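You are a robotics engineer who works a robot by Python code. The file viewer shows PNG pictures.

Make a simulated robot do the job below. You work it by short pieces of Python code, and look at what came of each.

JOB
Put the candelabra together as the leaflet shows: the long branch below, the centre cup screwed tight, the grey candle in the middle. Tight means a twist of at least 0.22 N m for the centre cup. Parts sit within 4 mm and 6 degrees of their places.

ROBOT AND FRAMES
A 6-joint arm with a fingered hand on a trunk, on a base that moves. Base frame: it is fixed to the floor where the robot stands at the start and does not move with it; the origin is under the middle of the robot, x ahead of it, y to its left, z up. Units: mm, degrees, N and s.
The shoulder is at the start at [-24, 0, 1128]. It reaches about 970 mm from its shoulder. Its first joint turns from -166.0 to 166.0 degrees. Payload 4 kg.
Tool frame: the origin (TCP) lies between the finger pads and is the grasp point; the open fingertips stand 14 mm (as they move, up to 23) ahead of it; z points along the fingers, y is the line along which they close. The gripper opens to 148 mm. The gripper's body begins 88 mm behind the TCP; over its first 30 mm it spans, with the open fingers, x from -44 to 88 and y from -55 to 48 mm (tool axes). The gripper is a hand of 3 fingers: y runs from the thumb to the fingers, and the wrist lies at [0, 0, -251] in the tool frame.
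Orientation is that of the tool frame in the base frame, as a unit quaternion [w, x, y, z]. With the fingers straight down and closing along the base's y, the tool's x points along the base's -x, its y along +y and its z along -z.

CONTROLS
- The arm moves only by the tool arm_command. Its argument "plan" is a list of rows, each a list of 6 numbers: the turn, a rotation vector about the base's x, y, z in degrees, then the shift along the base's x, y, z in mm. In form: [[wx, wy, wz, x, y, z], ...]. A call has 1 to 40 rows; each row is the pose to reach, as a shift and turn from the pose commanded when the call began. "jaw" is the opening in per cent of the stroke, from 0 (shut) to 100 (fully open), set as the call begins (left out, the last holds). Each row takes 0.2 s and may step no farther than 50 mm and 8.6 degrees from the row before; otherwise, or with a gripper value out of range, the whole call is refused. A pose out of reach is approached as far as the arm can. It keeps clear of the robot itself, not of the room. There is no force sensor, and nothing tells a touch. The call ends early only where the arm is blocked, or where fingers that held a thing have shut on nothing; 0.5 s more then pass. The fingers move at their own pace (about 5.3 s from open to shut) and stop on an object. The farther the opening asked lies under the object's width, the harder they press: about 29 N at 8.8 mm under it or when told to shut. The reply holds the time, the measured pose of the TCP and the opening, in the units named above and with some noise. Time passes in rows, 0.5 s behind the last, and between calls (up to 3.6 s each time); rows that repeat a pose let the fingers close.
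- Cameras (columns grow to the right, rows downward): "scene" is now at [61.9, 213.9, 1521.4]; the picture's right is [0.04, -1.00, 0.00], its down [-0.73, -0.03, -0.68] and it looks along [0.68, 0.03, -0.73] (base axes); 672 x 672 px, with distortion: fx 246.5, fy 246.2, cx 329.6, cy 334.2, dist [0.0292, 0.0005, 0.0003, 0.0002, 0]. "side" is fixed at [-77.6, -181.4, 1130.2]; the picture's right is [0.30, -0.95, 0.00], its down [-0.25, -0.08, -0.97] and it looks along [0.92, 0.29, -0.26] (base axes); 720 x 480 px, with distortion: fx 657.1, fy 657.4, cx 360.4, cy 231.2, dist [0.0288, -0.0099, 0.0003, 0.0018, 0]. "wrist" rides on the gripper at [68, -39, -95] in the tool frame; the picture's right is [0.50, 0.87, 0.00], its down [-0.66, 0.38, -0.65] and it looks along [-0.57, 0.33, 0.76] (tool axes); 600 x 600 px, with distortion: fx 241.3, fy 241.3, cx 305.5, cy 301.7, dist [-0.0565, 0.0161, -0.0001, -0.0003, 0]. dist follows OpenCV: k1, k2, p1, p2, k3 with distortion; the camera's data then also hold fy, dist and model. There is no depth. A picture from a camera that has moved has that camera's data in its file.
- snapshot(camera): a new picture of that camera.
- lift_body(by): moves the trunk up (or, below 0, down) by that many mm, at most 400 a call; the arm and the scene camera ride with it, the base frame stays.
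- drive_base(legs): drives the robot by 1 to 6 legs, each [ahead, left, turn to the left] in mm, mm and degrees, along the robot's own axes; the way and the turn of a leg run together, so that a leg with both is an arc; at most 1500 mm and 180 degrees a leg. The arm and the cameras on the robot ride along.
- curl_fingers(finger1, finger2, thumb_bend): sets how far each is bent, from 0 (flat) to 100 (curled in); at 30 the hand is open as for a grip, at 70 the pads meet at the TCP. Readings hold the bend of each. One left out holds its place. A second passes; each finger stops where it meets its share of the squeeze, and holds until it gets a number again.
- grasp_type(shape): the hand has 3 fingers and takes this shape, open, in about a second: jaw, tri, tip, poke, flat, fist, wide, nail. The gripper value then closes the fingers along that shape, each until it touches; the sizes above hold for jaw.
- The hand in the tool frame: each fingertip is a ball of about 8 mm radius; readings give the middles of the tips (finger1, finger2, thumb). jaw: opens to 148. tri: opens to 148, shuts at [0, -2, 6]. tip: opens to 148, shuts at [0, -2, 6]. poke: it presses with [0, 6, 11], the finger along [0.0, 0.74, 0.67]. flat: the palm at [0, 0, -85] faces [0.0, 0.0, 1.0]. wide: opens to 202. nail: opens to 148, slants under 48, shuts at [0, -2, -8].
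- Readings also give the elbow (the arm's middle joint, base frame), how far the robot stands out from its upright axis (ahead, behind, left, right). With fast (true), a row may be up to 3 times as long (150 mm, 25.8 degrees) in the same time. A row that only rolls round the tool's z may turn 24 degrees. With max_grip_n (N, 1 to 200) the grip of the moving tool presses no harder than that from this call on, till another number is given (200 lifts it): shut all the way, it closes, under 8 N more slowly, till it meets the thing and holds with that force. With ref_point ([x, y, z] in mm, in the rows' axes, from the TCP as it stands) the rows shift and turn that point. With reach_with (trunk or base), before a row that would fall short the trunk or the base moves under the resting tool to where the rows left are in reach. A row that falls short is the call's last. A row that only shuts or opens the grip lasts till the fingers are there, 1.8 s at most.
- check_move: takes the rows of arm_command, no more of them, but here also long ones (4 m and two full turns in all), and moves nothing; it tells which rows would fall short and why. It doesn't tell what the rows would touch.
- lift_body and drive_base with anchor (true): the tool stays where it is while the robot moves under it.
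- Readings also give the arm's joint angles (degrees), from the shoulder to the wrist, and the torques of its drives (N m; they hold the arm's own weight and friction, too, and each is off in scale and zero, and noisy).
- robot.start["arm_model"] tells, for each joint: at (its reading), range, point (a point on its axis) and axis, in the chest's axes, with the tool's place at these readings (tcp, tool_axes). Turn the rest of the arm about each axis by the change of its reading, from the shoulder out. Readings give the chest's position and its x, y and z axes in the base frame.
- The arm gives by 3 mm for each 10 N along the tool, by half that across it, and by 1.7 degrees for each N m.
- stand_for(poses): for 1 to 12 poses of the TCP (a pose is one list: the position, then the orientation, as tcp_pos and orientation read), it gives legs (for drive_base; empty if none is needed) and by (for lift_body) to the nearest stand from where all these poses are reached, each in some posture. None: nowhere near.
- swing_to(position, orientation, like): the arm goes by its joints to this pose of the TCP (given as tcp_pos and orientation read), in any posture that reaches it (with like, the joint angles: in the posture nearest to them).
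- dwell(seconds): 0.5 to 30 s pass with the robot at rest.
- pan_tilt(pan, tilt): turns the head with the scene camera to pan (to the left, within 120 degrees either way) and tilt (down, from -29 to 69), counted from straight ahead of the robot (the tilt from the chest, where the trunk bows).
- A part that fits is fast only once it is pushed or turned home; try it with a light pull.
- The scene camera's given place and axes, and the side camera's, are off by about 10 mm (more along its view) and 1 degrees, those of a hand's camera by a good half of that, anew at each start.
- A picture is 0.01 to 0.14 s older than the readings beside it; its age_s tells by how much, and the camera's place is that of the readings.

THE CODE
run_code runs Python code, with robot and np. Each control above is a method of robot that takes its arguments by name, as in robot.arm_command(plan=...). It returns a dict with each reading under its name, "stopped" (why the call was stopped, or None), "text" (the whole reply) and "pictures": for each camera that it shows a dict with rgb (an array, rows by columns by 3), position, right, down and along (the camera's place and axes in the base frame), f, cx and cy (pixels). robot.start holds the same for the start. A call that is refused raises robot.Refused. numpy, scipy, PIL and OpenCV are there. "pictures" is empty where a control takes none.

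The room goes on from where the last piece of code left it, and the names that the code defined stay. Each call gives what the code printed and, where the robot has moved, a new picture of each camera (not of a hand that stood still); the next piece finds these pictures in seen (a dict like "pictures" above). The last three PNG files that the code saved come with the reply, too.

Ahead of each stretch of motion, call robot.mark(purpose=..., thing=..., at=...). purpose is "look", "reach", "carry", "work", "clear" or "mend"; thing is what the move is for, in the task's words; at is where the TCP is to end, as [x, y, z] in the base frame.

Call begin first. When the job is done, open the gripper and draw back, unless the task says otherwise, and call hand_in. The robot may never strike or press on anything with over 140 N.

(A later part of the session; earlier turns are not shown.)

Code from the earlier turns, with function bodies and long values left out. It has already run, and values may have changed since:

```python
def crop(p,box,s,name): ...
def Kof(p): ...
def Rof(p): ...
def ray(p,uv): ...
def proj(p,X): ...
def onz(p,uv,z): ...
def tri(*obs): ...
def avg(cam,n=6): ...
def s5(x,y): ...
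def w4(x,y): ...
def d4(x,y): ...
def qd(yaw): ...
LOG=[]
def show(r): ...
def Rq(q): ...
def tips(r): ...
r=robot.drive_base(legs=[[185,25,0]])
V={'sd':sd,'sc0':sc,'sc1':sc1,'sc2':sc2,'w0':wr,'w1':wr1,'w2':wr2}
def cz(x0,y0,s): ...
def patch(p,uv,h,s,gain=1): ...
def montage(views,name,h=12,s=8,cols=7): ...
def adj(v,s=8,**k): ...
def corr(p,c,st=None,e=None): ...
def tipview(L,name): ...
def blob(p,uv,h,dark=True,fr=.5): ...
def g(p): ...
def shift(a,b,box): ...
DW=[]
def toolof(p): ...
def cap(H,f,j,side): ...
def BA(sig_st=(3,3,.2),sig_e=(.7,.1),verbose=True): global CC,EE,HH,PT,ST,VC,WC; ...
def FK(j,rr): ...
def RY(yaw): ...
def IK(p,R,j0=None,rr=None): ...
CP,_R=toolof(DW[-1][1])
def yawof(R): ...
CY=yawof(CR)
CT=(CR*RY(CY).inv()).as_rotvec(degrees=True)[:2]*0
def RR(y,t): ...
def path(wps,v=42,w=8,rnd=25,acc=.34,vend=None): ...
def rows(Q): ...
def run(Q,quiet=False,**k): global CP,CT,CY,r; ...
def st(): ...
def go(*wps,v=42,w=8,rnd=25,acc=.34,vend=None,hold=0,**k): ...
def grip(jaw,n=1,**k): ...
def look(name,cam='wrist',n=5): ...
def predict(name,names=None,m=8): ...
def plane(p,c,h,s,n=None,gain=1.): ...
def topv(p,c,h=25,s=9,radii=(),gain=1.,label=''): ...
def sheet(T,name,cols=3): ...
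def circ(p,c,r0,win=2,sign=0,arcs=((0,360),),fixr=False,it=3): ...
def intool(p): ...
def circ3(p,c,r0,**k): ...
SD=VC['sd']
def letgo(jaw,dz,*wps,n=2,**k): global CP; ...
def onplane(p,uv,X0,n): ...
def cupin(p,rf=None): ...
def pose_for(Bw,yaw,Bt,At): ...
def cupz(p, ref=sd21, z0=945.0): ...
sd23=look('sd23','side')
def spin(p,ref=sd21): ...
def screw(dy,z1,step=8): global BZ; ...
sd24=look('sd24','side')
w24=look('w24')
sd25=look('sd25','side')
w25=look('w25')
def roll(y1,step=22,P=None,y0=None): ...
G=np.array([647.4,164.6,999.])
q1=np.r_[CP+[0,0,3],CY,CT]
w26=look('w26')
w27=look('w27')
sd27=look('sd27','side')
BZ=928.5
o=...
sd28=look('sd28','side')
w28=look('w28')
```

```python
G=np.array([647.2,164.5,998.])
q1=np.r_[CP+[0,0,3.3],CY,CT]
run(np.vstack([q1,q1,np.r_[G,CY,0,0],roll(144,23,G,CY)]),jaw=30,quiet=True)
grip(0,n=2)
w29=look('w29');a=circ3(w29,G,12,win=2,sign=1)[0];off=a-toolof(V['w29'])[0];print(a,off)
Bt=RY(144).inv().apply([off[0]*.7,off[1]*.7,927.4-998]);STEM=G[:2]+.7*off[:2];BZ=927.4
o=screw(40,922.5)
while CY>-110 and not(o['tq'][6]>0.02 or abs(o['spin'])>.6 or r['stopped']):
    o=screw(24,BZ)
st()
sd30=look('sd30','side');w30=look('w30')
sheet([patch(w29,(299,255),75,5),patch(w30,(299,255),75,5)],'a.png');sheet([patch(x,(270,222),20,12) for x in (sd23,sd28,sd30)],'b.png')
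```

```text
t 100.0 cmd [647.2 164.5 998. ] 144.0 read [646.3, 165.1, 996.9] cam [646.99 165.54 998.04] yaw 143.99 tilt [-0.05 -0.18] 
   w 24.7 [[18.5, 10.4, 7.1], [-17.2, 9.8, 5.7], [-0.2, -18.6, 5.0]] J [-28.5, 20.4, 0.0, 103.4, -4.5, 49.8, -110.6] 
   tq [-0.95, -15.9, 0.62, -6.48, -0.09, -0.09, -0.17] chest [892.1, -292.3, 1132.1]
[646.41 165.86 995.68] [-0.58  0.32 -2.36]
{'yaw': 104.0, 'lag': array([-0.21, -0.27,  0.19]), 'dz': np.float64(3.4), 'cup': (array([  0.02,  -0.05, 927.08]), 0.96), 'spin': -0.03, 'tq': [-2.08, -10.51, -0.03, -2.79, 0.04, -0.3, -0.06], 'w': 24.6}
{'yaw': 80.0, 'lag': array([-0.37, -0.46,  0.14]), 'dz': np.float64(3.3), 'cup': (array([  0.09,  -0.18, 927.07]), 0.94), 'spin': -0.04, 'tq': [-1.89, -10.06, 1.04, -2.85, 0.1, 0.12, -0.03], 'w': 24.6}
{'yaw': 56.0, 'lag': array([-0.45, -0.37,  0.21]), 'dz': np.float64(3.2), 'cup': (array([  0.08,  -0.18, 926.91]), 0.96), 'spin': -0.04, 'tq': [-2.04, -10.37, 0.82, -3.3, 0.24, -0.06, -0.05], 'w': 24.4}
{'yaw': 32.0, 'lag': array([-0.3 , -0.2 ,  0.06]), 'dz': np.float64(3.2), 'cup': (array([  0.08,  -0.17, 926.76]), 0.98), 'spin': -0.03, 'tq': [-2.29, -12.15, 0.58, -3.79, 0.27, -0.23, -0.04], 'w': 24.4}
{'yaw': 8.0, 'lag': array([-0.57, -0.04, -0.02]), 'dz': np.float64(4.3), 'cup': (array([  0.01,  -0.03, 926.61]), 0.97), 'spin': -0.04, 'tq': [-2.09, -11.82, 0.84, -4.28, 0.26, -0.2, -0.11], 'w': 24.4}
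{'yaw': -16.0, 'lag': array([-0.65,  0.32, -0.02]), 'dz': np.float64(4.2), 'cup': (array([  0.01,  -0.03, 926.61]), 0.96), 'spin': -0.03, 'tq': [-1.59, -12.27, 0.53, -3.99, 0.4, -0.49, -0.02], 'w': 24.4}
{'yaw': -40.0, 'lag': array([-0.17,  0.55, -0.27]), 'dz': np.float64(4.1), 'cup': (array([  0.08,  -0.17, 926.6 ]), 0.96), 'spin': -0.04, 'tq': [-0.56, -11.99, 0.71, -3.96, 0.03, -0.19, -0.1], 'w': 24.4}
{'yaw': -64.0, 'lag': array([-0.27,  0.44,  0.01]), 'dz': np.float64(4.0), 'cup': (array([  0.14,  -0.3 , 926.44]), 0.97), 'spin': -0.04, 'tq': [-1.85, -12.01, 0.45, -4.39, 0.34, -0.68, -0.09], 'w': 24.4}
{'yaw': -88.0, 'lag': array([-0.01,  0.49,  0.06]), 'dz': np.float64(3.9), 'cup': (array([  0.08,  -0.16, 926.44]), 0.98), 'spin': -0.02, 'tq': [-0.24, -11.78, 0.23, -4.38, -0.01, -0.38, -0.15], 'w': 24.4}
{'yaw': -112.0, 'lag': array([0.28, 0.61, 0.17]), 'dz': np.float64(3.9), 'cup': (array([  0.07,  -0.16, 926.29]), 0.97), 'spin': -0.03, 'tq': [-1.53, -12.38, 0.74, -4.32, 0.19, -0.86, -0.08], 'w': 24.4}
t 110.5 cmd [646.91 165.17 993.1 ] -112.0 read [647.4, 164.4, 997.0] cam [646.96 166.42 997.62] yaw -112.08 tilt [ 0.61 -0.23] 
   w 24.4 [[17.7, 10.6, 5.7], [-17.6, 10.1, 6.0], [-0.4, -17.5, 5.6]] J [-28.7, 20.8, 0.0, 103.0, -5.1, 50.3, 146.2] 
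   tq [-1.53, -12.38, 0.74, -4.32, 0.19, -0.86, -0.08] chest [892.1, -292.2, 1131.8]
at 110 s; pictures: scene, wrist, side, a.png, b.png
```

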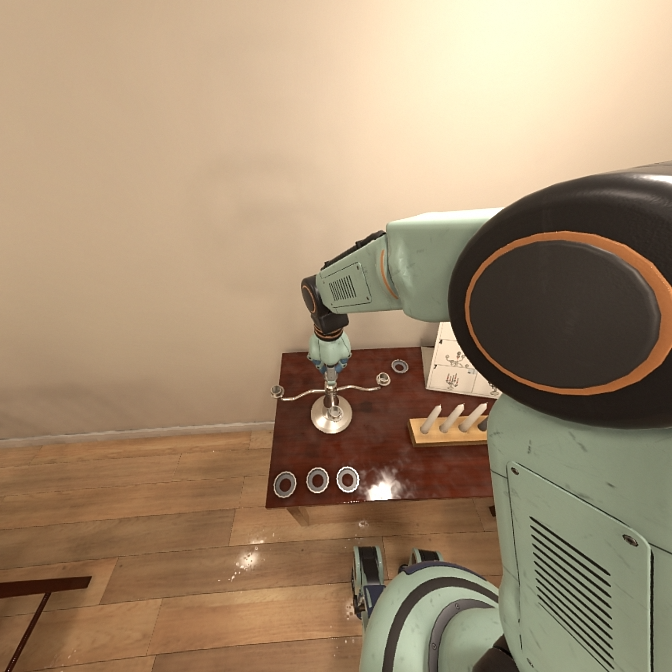

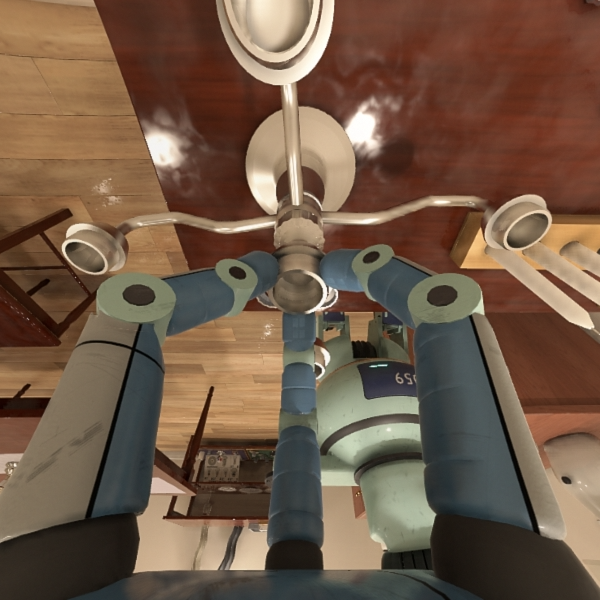

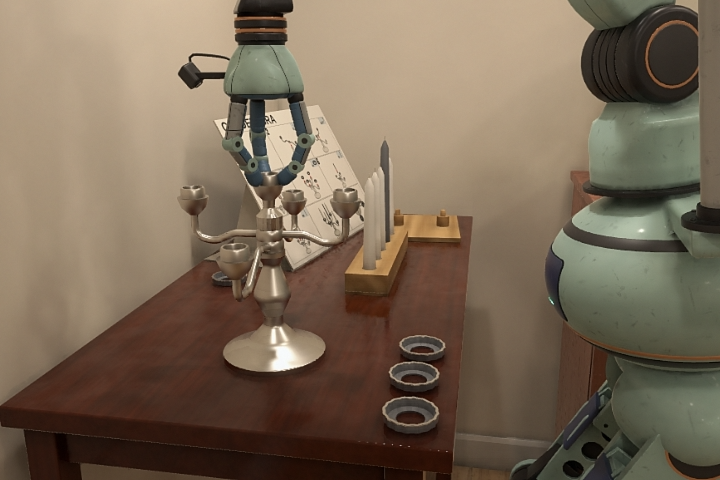

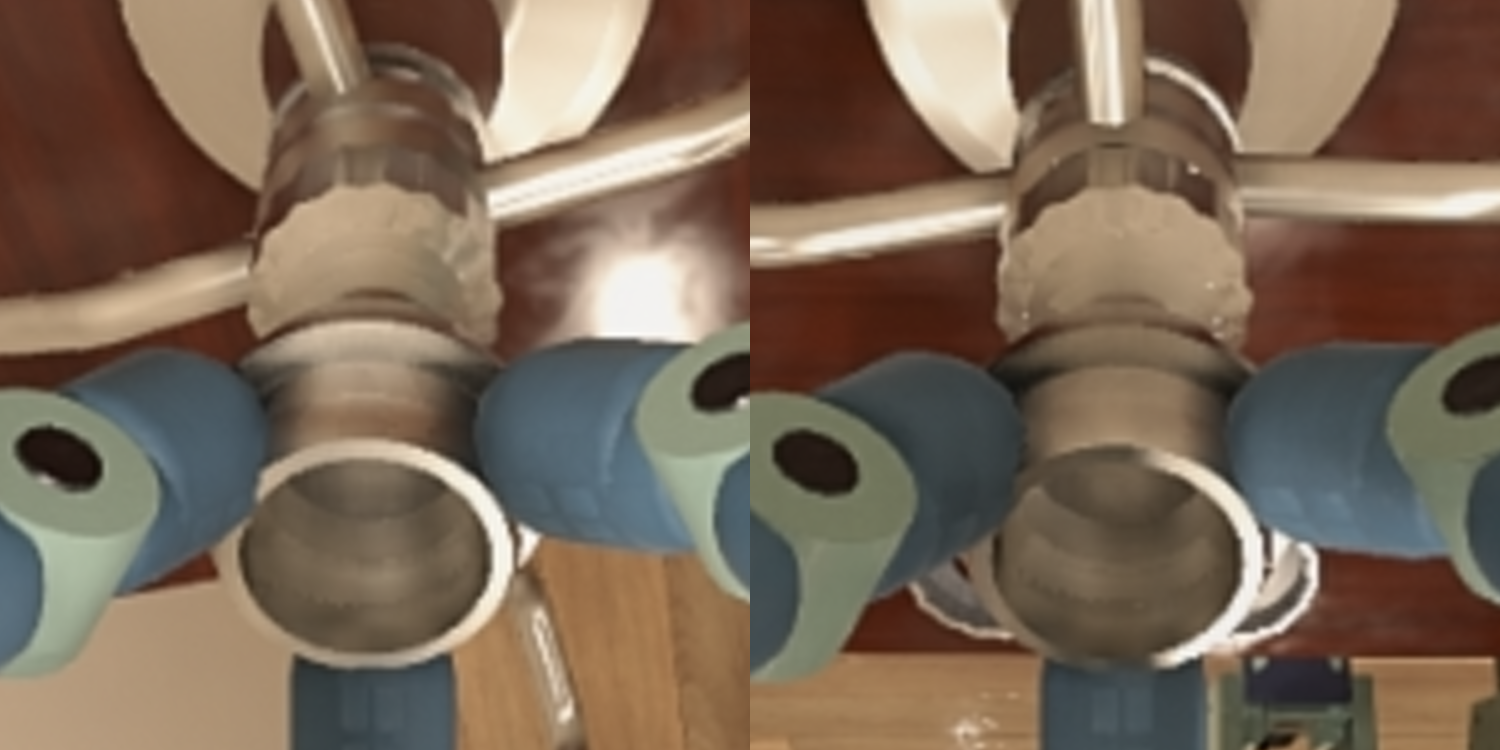

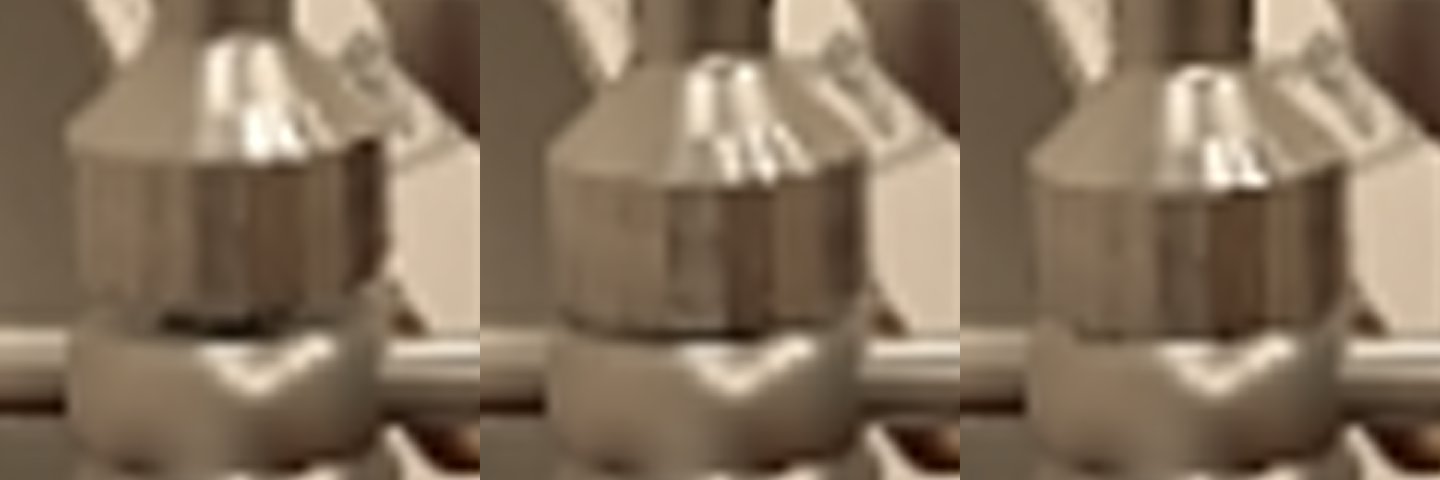

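```python
def tight(o): return o['tq'][6]>0.03 or abs(o['spin'])>.5 or r['stopped']
o=screw(22,BZ)
if not tight(o):
    G=np.array([647.0,164.6,997.])
    q1=np.r_[CP+[0,0,3.8],CY,CT]
    run(np.vstack([q1,q1,np.r_[G,CY,0,0],roll(165,23,G,CY)]),jaw=30,quiet=True)
    grip(0,n=2)
    w31=look('w31');a=circ3(w31,G,12,win=2,sign=1)[0];off=a-toolof(V['w31'])[0];print(a,off)
    Bt=RY(165).inv().apply([off[0]*.7,off[1]*.7,926.3-997]);STEM=G[:2]+.7*off[:2];BZ=926.3
    o=screw(32,921.)
    while CY>-60 and not tight(o):
        o=screw(32,BZ)
st()
sd32=look('sd32','side');w32=look('w32')
sheet([patch(VC.get('w31',w30),(299,255),75,5),patch(w32,(299,255),75,5)],'a.png');sheet([patch(x,(270,222),20,12) for x in (sd28,sd30,sd32)],'b.png')
```

```text
{'yaw': -134.0, 'lag': array([0.21, 0.09, 0.1 ]), 'dz': np.float64(3.9), 'cup': (array([  0.01,  -0.02, 926.29]), 0.97), 'spin': -0.04, 'tq': [-1.14, -12.5, 0.41, -4.07, 0.15, -0.84, -0.1], 'w': 24.4}
t 116.6 cmd [647.  164.6 997. ] 165.0 read [647.2, 164.3, 997.3] cam [648.66 165.03 996.79] yaw 164.95 tilt [ 0.04 -0.14] 
   w 24.2 [[17.3, 9.7, 5.8], [-16.5, 9.6, 6.4], [0.1, -18.8, 4.5]] J [-28.5, 20.5, 0.0, 103.3, -4.5, 49.9, -131.5] 
   tq [-0.79, -16.08, 0.45, -6.47, -0.13, 0.11, -0.17] chest [892.7, -292.8, 1131.1]
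[ 652.76  164.92 1002.  ] [ 4.1  -0.12  5.21]
{'yaw': 133.0, 'lag': array([ 0.27, -0.24,  0.13]), 'dz': np.float64(5.8), 'cup': (array([  0.07,  -0.16, 926.22]), 0.95), 'spin': -0.03, 'tq': [1.03, -10.8, 0.59, -2.4, -0.4, -0.01, -0.19], 'w': 24.2}
{'yaw': 101.0, 'lag': array([ 0.6 , -0.35, -0.03]), 'dz': np.float64(5.9), 'cup': (array([  0.  ,  -0.01, 925.92]), 0.97), 'spin': -0.03, 'tq': [0.87, -11.46, 0.63, -4.05, -0.78, -0.73, -0.06], 'w': 24.2}
{'yaw': 69.0, 'lag': array([ 0.23, -0.54, -0.06]), 'dz': np.float64(5.8), 'cup': (array([  0.13,  -0.28, 925.91]), 0.95), 'spin': -0.04, 'tq': [1.69, -11.81, 0.51, -3.73, -0.99, 0.01, -0.1], 'w': 24.2}
{'yaw': 37.0, 'lag': array([-0.4 , -0.98, -0.2 ]), 'dz': np.float64(6.4), 'cup': (array([ -0.  ,   0.01, 925.44]), 0.96), 'spin': -0.04, 'tq': [1.94, -10.91, 0.29, -3.42, -1.24, -0.06, 0.02], 'w': 24.3}
{'yaw': 5.0, 'lag': array([-0.55, -0.48, -0.27]), 'dz': np.float64(5.0), 'cup': (array([  0.06,  -0.13, 925.44]), 0.97), 'spin': -0.27, 'tq': [2.29, -10.93, 0.44, -1.68, -1.3, 0.98, -0.11], 'w': 24.4}
{'yaw': -27.0, 'lag': array([-0.53, -0.23, -0.18]), 'dz': np.float64(4.4), 'cup': (array([  0.13,  -0.27, 925.43]), 0.95), 'spin': -1.23, 'tq': [1.92, -10.79, 0.34, -1.82, -0.84, 1.71, 0.06], 'w': 24.8}
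t 124.0 cmd [652.66 163.84 991.7 ] -27.0 read [650.4, 164.4, 996.1] cam [650.42 164.73 997.52] yaw -26.78 tilt [-0.25  0.62] 
   w 24.8 [[18.5, 7.8, 5.2], [-14.2, 11.7, 5.0], [0.0, -18.9, 4.4]] J [-28.2, 19.9, 0.0, 104.6, -4.7, 48.4, 60.1] 
   tq [1.92, -10.79, 0.34, -1.82, -0.84, 1.71, 0.06] chest [891.3, -291.6, 1130.8]
at 124 s; pictures: scene, wrist, side, a.png, b.png
```

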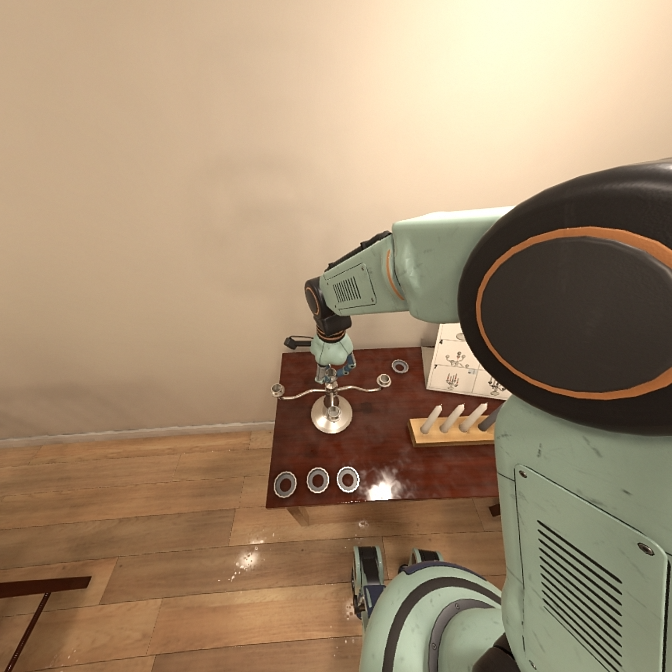

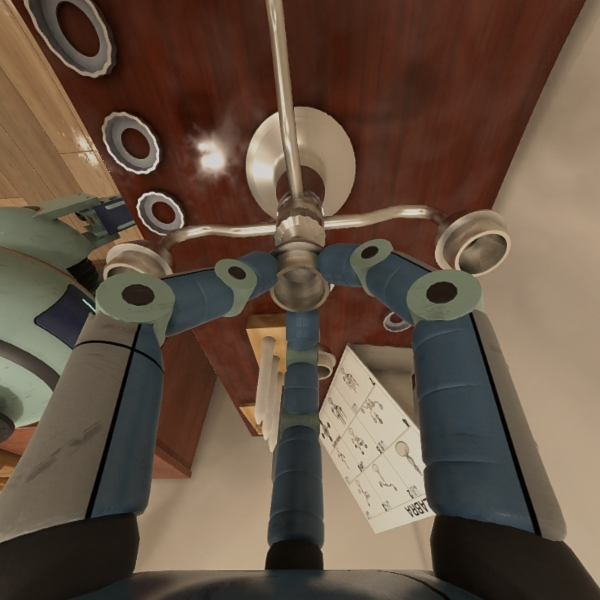

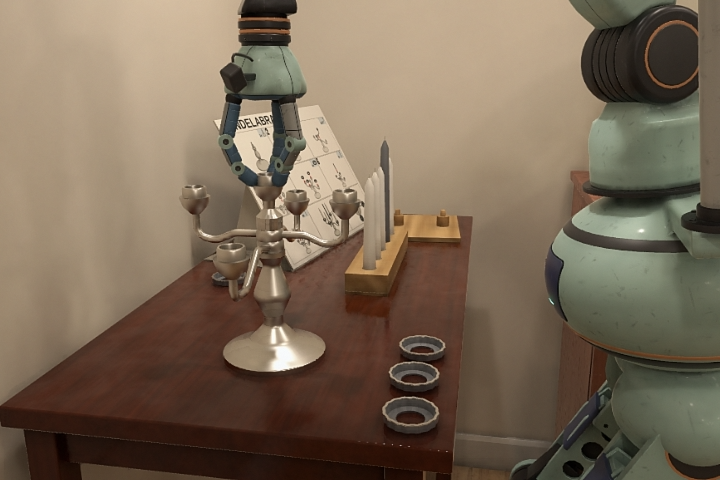

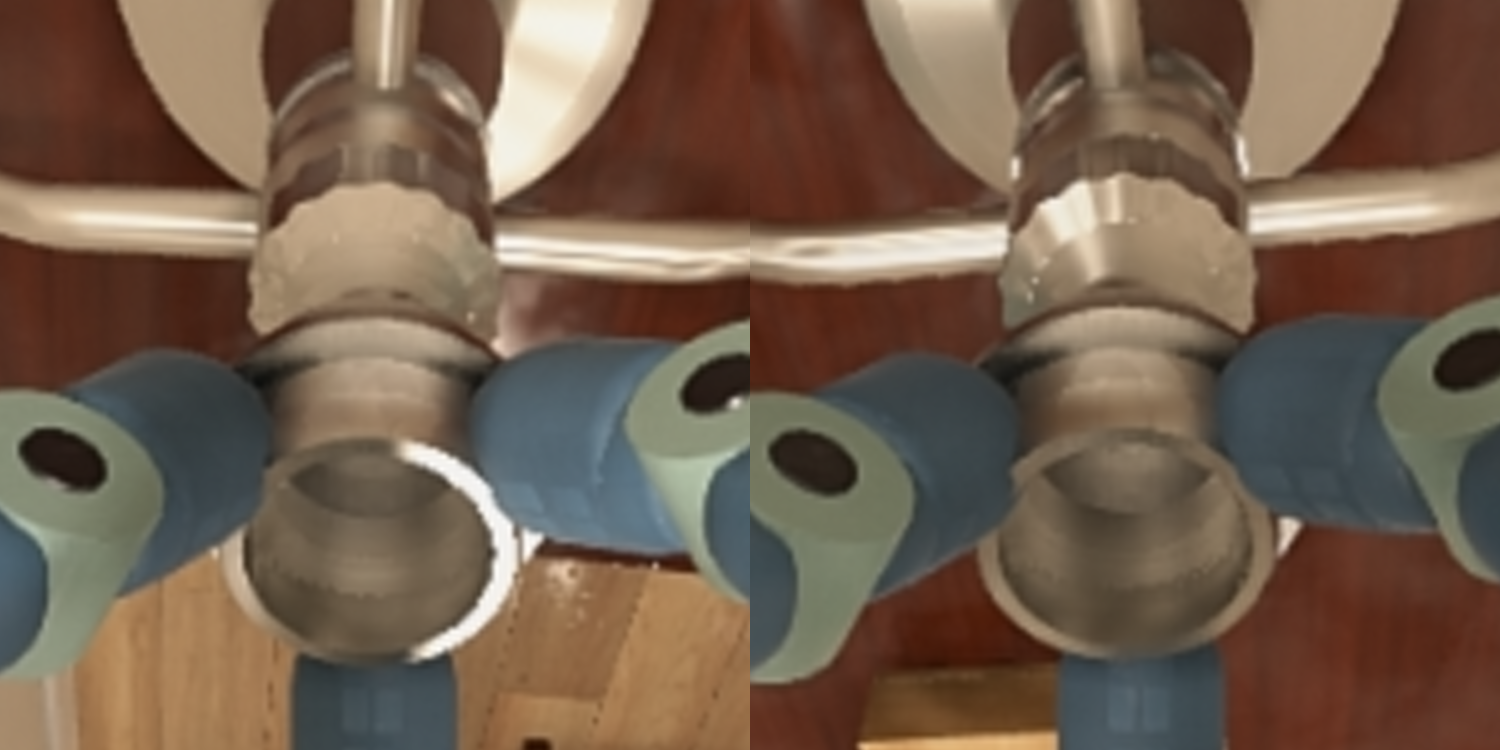

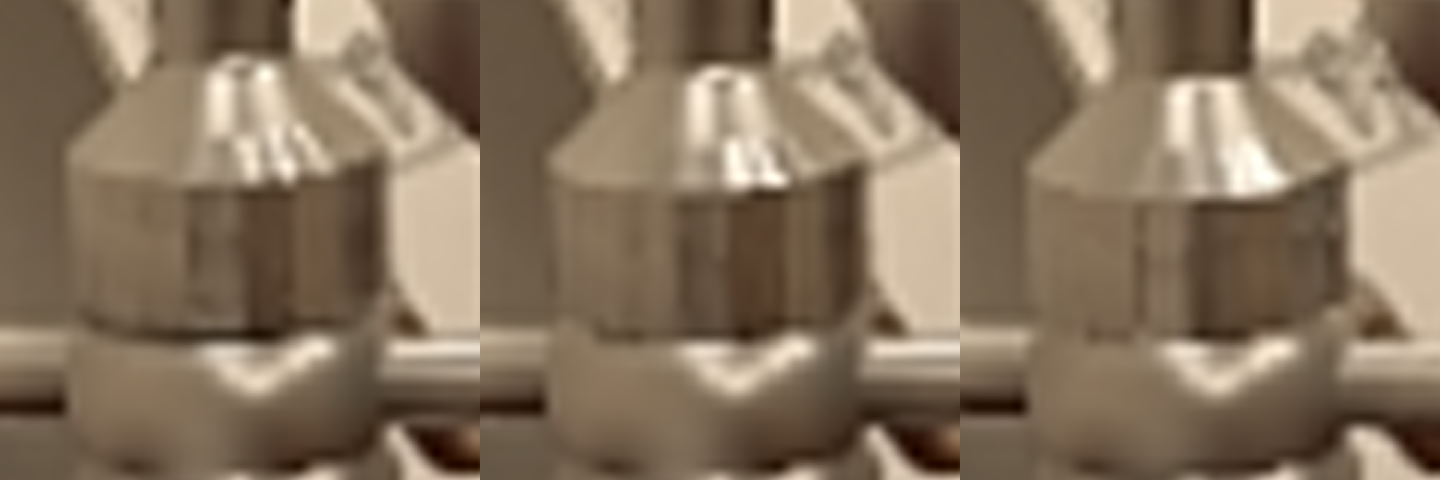

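```python
def tq7(n=3):
    t=[r['joint torques'][6]]+[robot.dwell(seconds=.5)['joint torques'][6] for i in range(n)];print('tq7',t,round(np.mean(t),3));return np.mean(t)
base7=[x['joint torques'][6] for x in LOG[:20]]+[d[0]['joint torques'][6] for d in DW];print('baseline',np.mean(base7),np.std(base7))
go([647.3,164.6,988.5,CY],v=3,acc=.6,quiet=True)
STEM=np.array([647.3,164.6]);Bt=np.array([0,0,70.]);BZ=918.5
w33=look('w33')
o=screw(12,BZ,step=4);tq7(2)
sd34=look('sd34','side');w34=look('w34');st()
sheet([patch(x,(299,255),50,5) for x in (w32,w33,w34)],'a.png')
```

```text
baseline -0.1452 0.04401090773887764
{'yaw': -39.0, 'lag': array([-0.76,  0.27, -0.46]), 'dz': np.float64(7.8), 'cup': (array([ -0.01,   0.01, 925.34]), 0.98), 'spin': -2.34, 'tq': [-0.69, -8.72, 0.63, -3.39, 0.21, -0.99, 0.21], 'w': 25.1}
tq7 [0.21, 0.16, 0.1] 0.157
t 126.1 cmd [647.3 164.6 988.5] -39.0 read [648.4, 163.6, 996.3] cam [648.34 163.25 995.59] yaw -38.81 tilt [0.18 0.77] 
   w 25.1 [[19.5, 8.0, 4.9], [-14.7, 12.5, 4.3], [0.0, -18.9, 4.4]] J [-28.7, 20.3, 0.0, 104.1, -5.5, 48.7, 73.1] 
   tq [-0.69, -8.72, 0.63, -3.39, 0.21, -0.99, 0.21] chest [891.7, -293.9, 1130.9]
at 127 s; pictures: scene, wrist, side, a.png
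```

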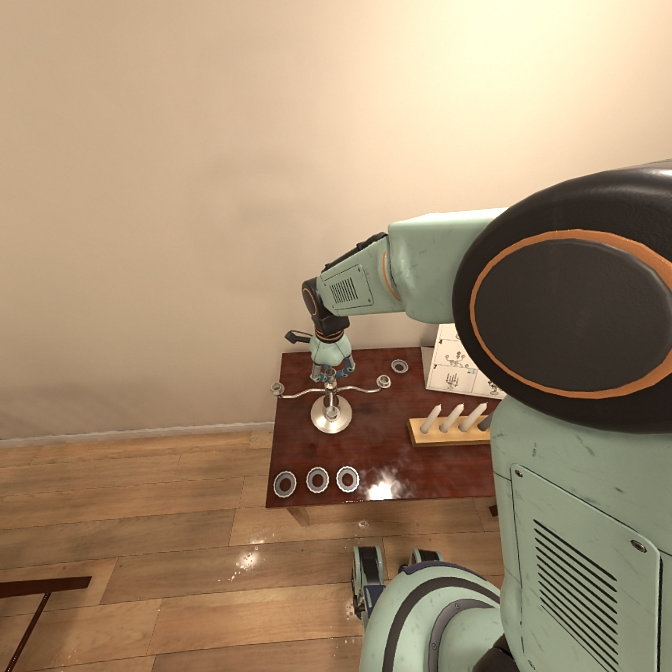

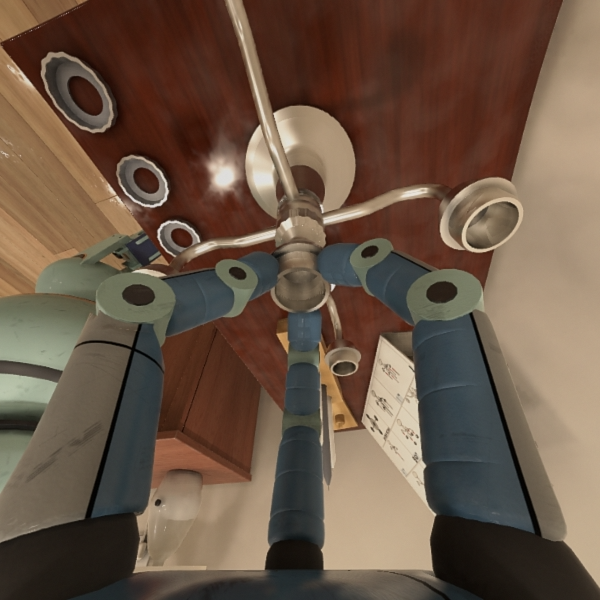

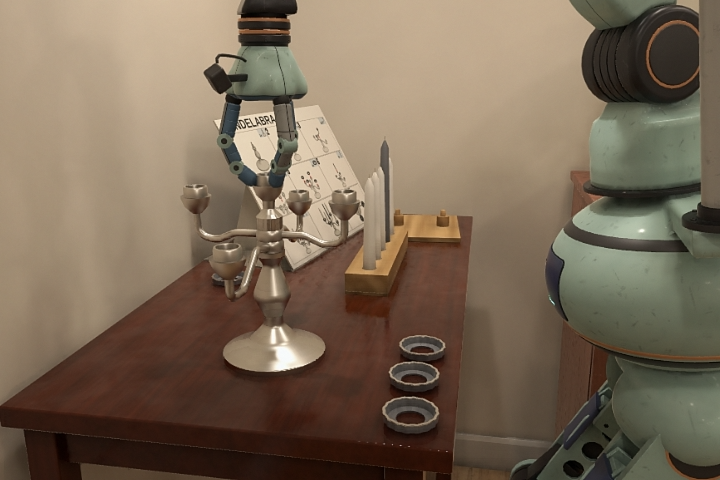

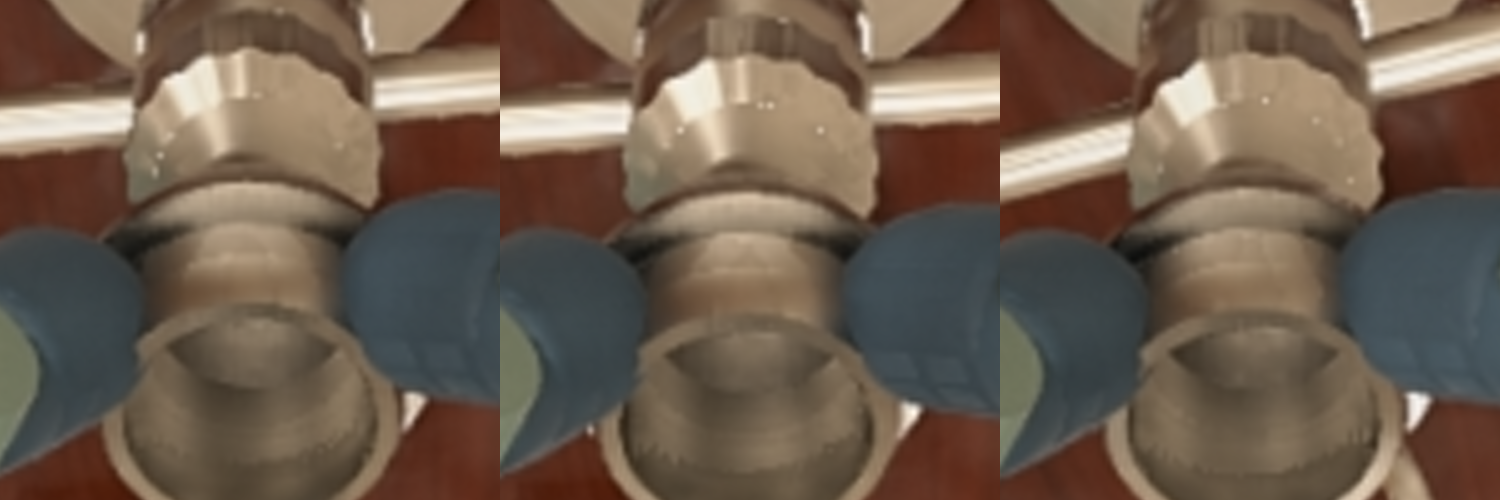

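```python
o=screw(10,BZ,step=5);tq7(1)
sd35=look('sd35','side');w35=look('w35');st()
sheet([patch(x,(299,255),50,5) for x in (w33,w34,w35)],'a.png')
```

```text
{'yaw': -49.0, 'lag': array([-0.93,  0.17, -0.48]), 'dz': np.float64(7.7), 'cup': (array([ -0.14,   0.29, 925.35]), 0.95), 'spin': -2.94, 'tq': [-0.72, -8.82, 0.27, -3.53, 0.24, -1.36, 0.2], 'w': 25.2}
tq7 [0.2, 0.28] 0.24
t 127.9 cmd [647.3 164.6 988.5] -49.0 read [648.1, 163.2, 996.2] cam [648.84 164.65 996.83] yaw -48.65 tilt [0.1  0.95] 
   w 25.2 [[20.2, 7.7, 6.7], [-13.5, 12.7, 5.3], [0.0, -18.9, 4.4]] J [-28.8, 20.2, 0.0, 104.4, -5.7, 48.4, 83.2] 
   tq [-0.72, -8.82, 0.27, -3.53, 0.24, -1.36, 0.2] chest [891.7, -293.9, 1131.0]
at 128 s; pictures: scene, wrist, side, a.png
```

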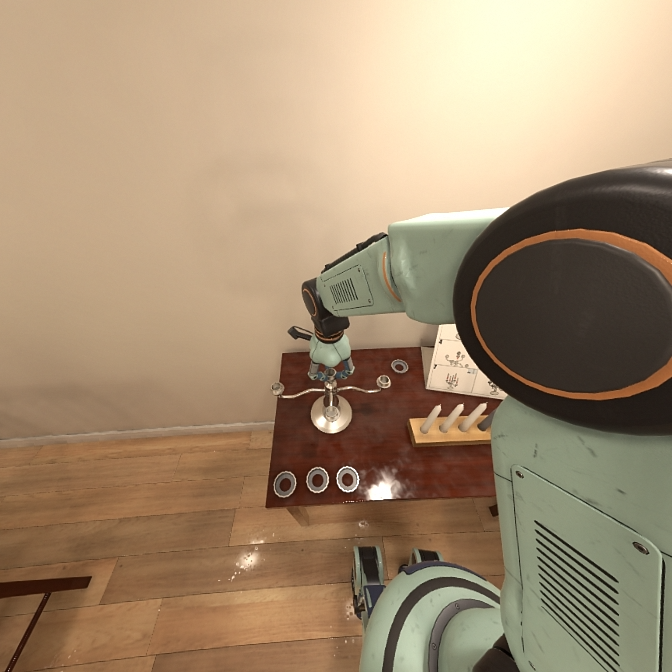

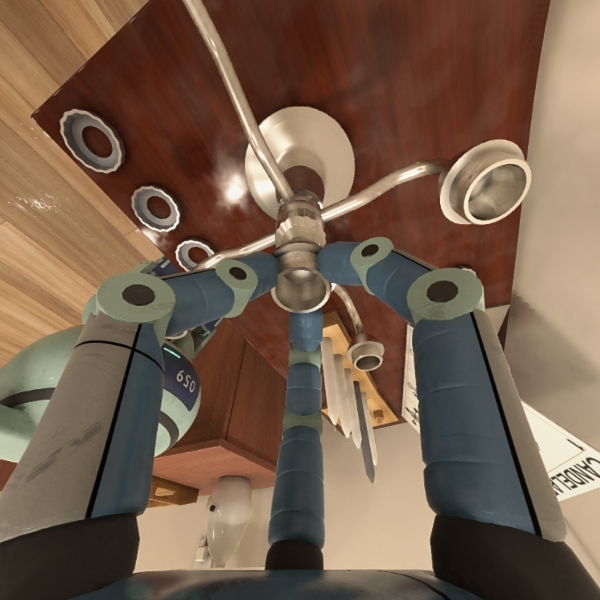

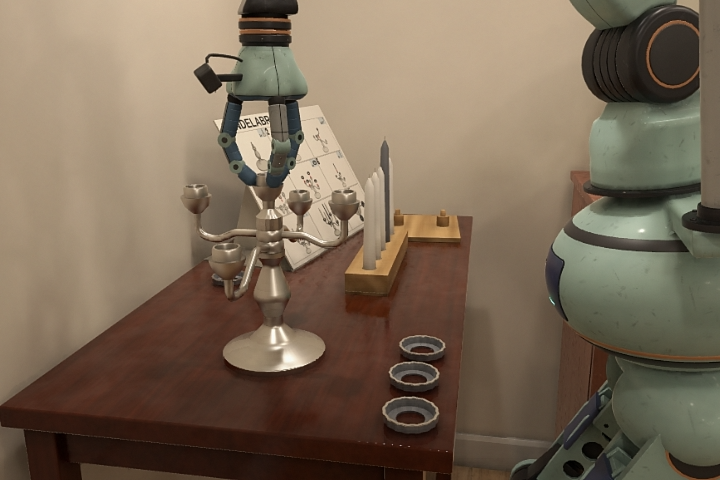

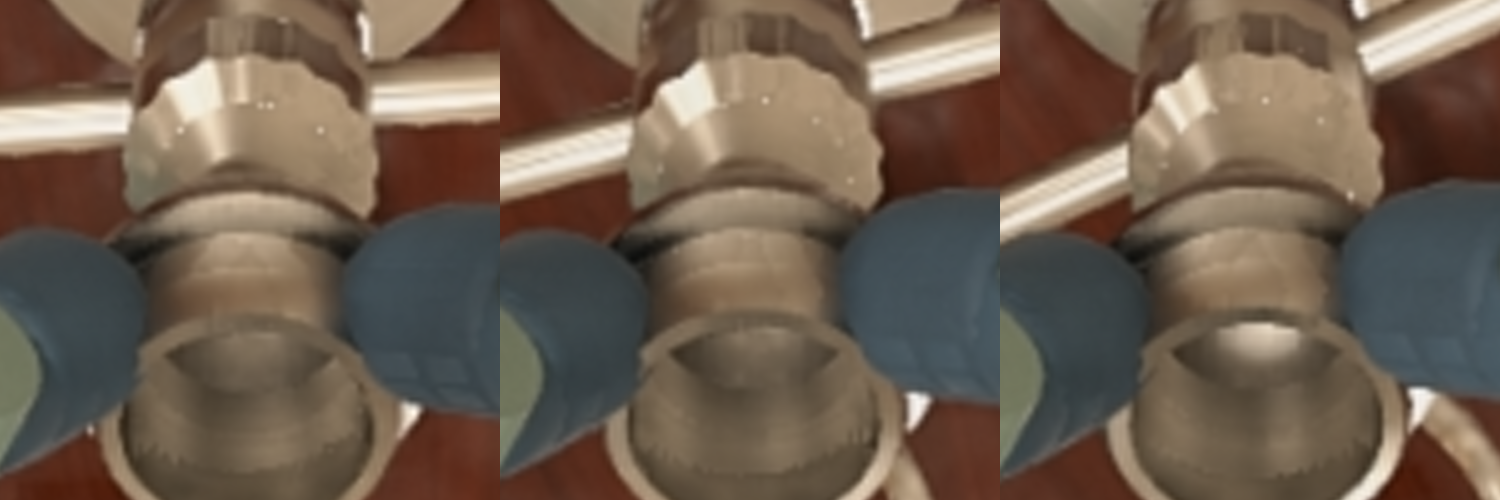

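```python
robot.mark(purpose='clear',thing='centre cup',at=[640,150,1050])
letgo(52,8,[647.3,164.6,1030,-49],[635,140,1055,-35],n=3,rnd=10)
w36=look('w36');sd36=look('sd36','side');print(cupz(sd36),spin(sd36))
Q=path([[560,10,1020,25],[539.6,-41.7,900,60],[539.6,-41.7,820,68]],rnd=30,vend=.25)
print(robot.check_move(plan=rows(Q))['text'])
an=np.radians(8.3);ex=np.array([np.cos(an),np.sin(an),0]);ey=np.array([-ex[1],ex[0],0]);C0=np.array([647.6,164.8,0])
CUP=dict(LA=C0-145.8*ex+[0,0,945.5],LB=C0+145.8*ex+[0,0,945.5],SN=C0-95.5*ey+[0,0,978],SF=C0+95.5*ey+[0,0,978],C=C0+[0,0,995])
for v in ['w34','w35','w36']:
    for n in ['LB','SF','C']:print(v,n,CUP[n],circ(VC[v],CUP[n],12,2.5,1))
for n,X in CUP.items():print(n,proj(SD,X))
crop(sd36,(170,160,370,330),6,'b.png')
```

```text
t 130.2 cmd [ 635.  140. 1055.] -35.0 read [634.3, 140.0, 1055.5] cam [ 634.18  139.88 1055.68] yaw -35.01 tilt [0.01 0.34] 
   w 77.1 [[40.1, 23.0, 5.7], [-40.0, 23.2, 5.9], [0.5, -45.9, 6.0]] J [-32.0, 14.0, 0.0, 103.2, -5.0, 56.4, 71.8] 
   tq [-0.96, -14.21, 0.66, -6.84, 0.04, 0.13, -0.2] chest [892.1, -292.9, 1131.8]
(array([ -0.14,   0.29, 925.35]), 0.94) -2.7808596606059948
every row is in reach
fingertips at the last pose, as now bent (base frame): [[504.0, -71.0, 815.0], [534.0, 4.0, 815.0], [583.0, -59.0, 815.0]]
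w34 LB [791.87 185.85 945.5 ] (array([790.18, 185.02, 945.5 ]), 11.68, 0.82)
w34 SF [633.81 259.3  978.  ] (array([636.43, 257.99, 978.  ]), 11.77, 1.0)
w34 C [647.6 164.8 995. ] (array([647.08, 164.5 , 995.  ]), 11.91, 0.78)
w35 LB [791.87 185.85 945.5 ] (array([792.64, 186.14, 945.5 ]), 11.76, 0.89)
w35 SF [633.81 259.3  978.  ] (array([633.54, 261.05, 978.  ]), 11.59, 0.38)
w35 C [647.6 164.8 995. ] (array([648.72, 166.08, 995.  ]), 12.06, 0.83)
w36 LB [791.87 185.85 945.5 ] (array([790.35, 185.54, 945.5 ]), 11.61, 0.89)
w36 SF [633.81 259.3  978.  ] (array([636.17, 259.48, 978.  ]), 11.82, 0.85)
w36 C [647.6 164.8 995. ] (array([646.63, 165.29, 995.  ]), 11.87, 0.75)
LA [[226.83 245.81]]
LB [[298.61 190.42]]
SN [[345.   189.46]]
SF [[193.42 185.23]]
C [[267.29 173.49]]
at 130 s; pictures: scene, wrist, side, b.png
```

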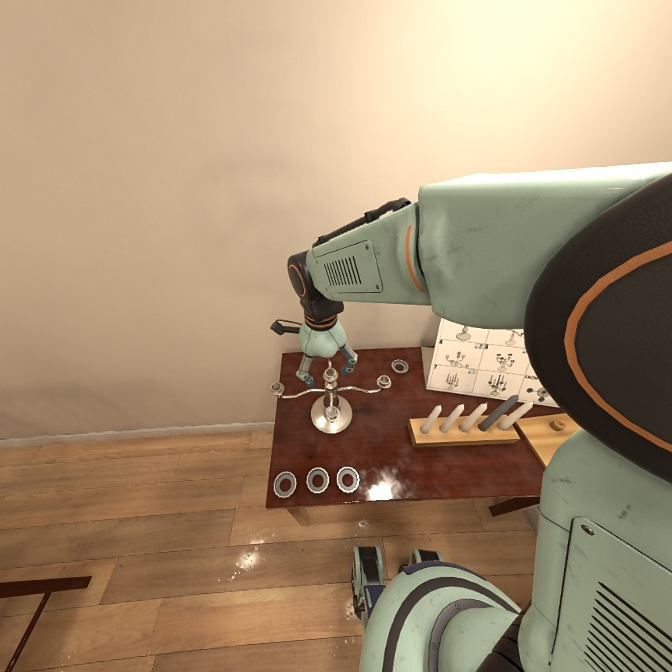

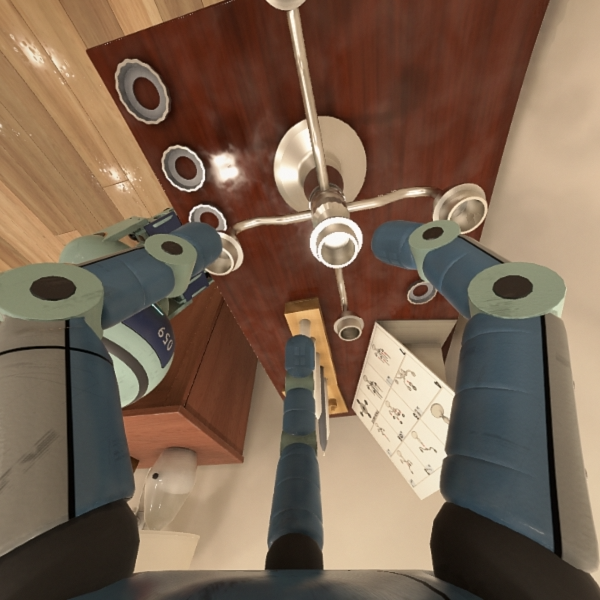

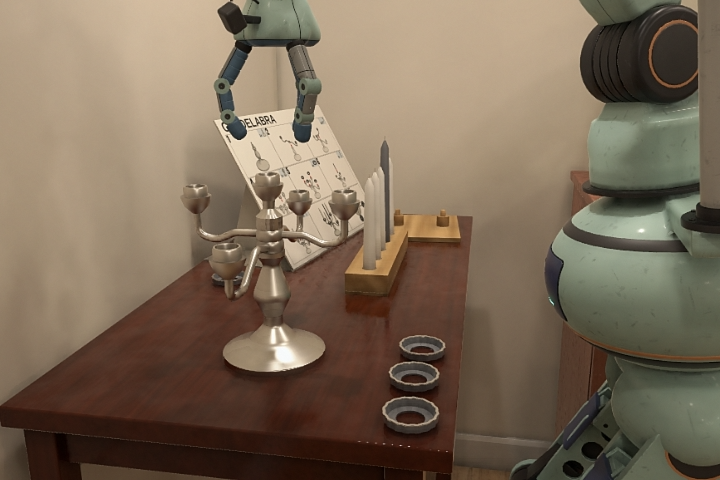

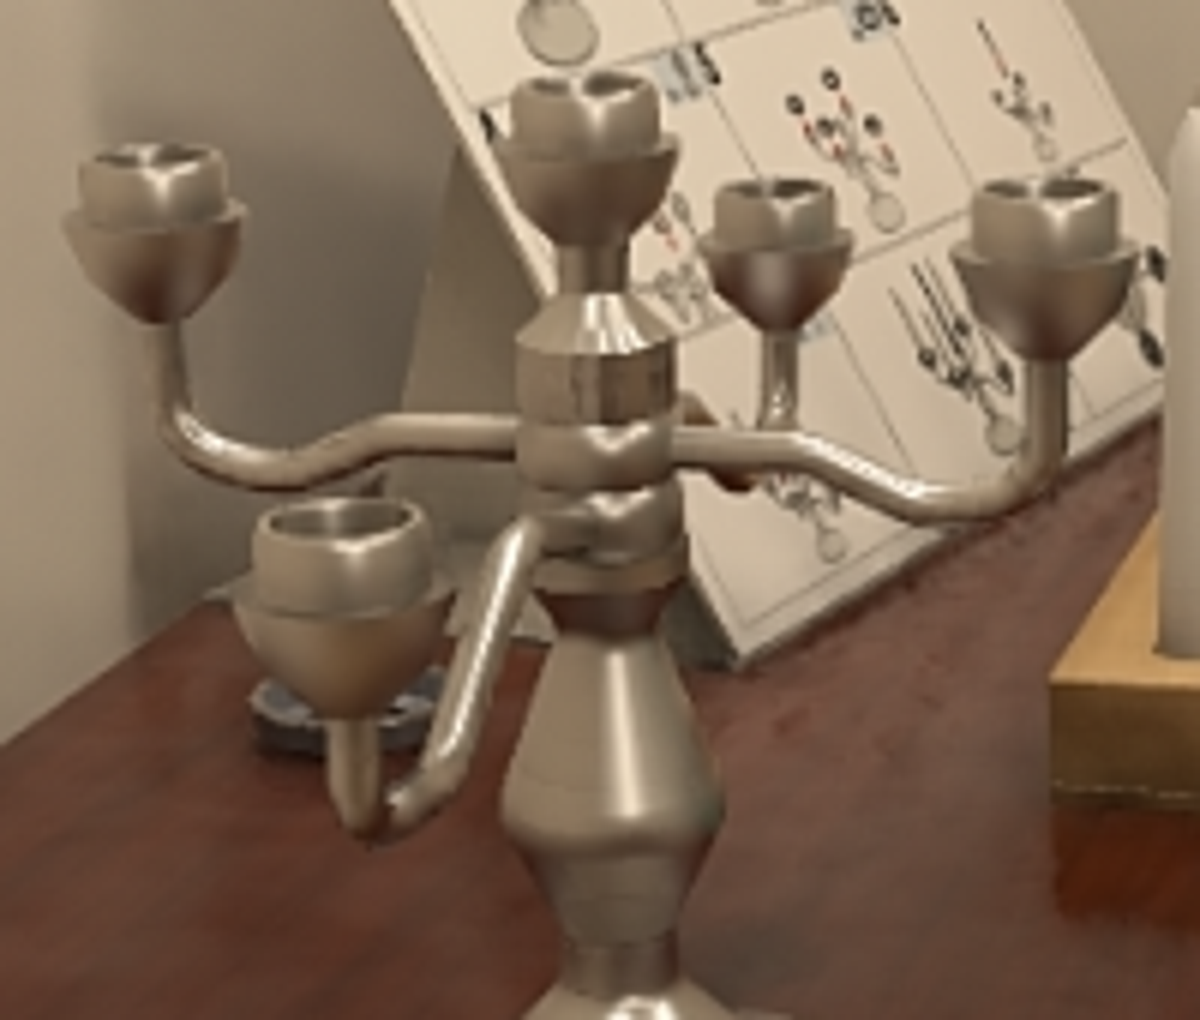

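```python
k6=cz(170,160,6);SP=dict(SF=k6(153,155),C=k6(585,83),LB=k6(774,188),SN=k6(1044,188),LA=k6(340,518))
for n in CUP:
    X=onplane(SD,SP[n],CUP[n],[.9,.43,0]);print(n,CUP[n],X)
for n in ['LB','SF','C']:
    for v in ['w34','w36']:
        print(n,v,tri((VC[v],proj(VC[v],circ(VC[v],CUP[n],12,2.5,1)[0])[0]),(SD,SP[n])))
robot.mark(purpose='reach',thing='drip ring 1',at=[539.6,-41.7,773])
run(Q)
w37=look('w37');sd37=look('sd37','side')
print(circ(w37,PT['ring1'],30,2,-1),circ(w37,PT['ring1']-[0,0,10],15,2,1))
sheet([topv(w37,PT['ring1'],h=40,s=8,radii=[15,30]),topv(w37,PT['ring1']-[0,0,10],h=40,s=8,radii=[15,30])],'a.png')
```

```text
LA [503.33 143.75 945.5 ] [503.04 144.35 945.51]
LB [791.87 185.85 945.5 ] [791.8 186.  944.9]
SN [661.39  70.3  978.  ] [660.6   71.95 976.39]
SF [633.81 259.3  978.  ] [634.63 257.59 977.82]
C [647.6 164.8 995. ] [647.45 165.1  995.2 ]
LB w34 (array([790.1, 185.1, 945.4]), [0.2, 0.2])
LB w36 (array([790.8, 185.6, 945.1]), [0.0, 0.0])
SF w34 (array([636.8, 258.7, 977.3]), [0.2, 0.2])
SF w36 (array([636.5, 259.3, 977.5]), [0.5, 0.5])
C w34 (array([646.7, 164.6, 995.4]), [0.1, 0.1])
C w36 (array([646.6, 165. , 995.3]), [0.3, 0.3])
t 134.0 cmd [539.6 -41.7 820. ] 68.0 read [539.8, -42.4, 820.4] cam [539.74 -41.93 818.25] yaw 68.14 tilt [ 0.25 -0.3 ] 
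   w 77.1 [[40.1, 23.0, 5.7], [-40.0, 23.2, 5.9], [0.5, -45.9, 6.0]] J [-55.0, 36.3, 0.0, 121.4, -18.7, 19.2, 6.7] 
   tq [-2.16, -17.63, 0.38, -3.1, -0.11, 0.01, -0.05] chest [892.0, -292.7, 1131.8]
(array([539.33, -40.92, 770.57]), 29.52, 0.62) (array([539.28, -40.48, 760.57]), 15.48, 0.99)
at 134 s; pictures: scene, wrist, side, a.png
```

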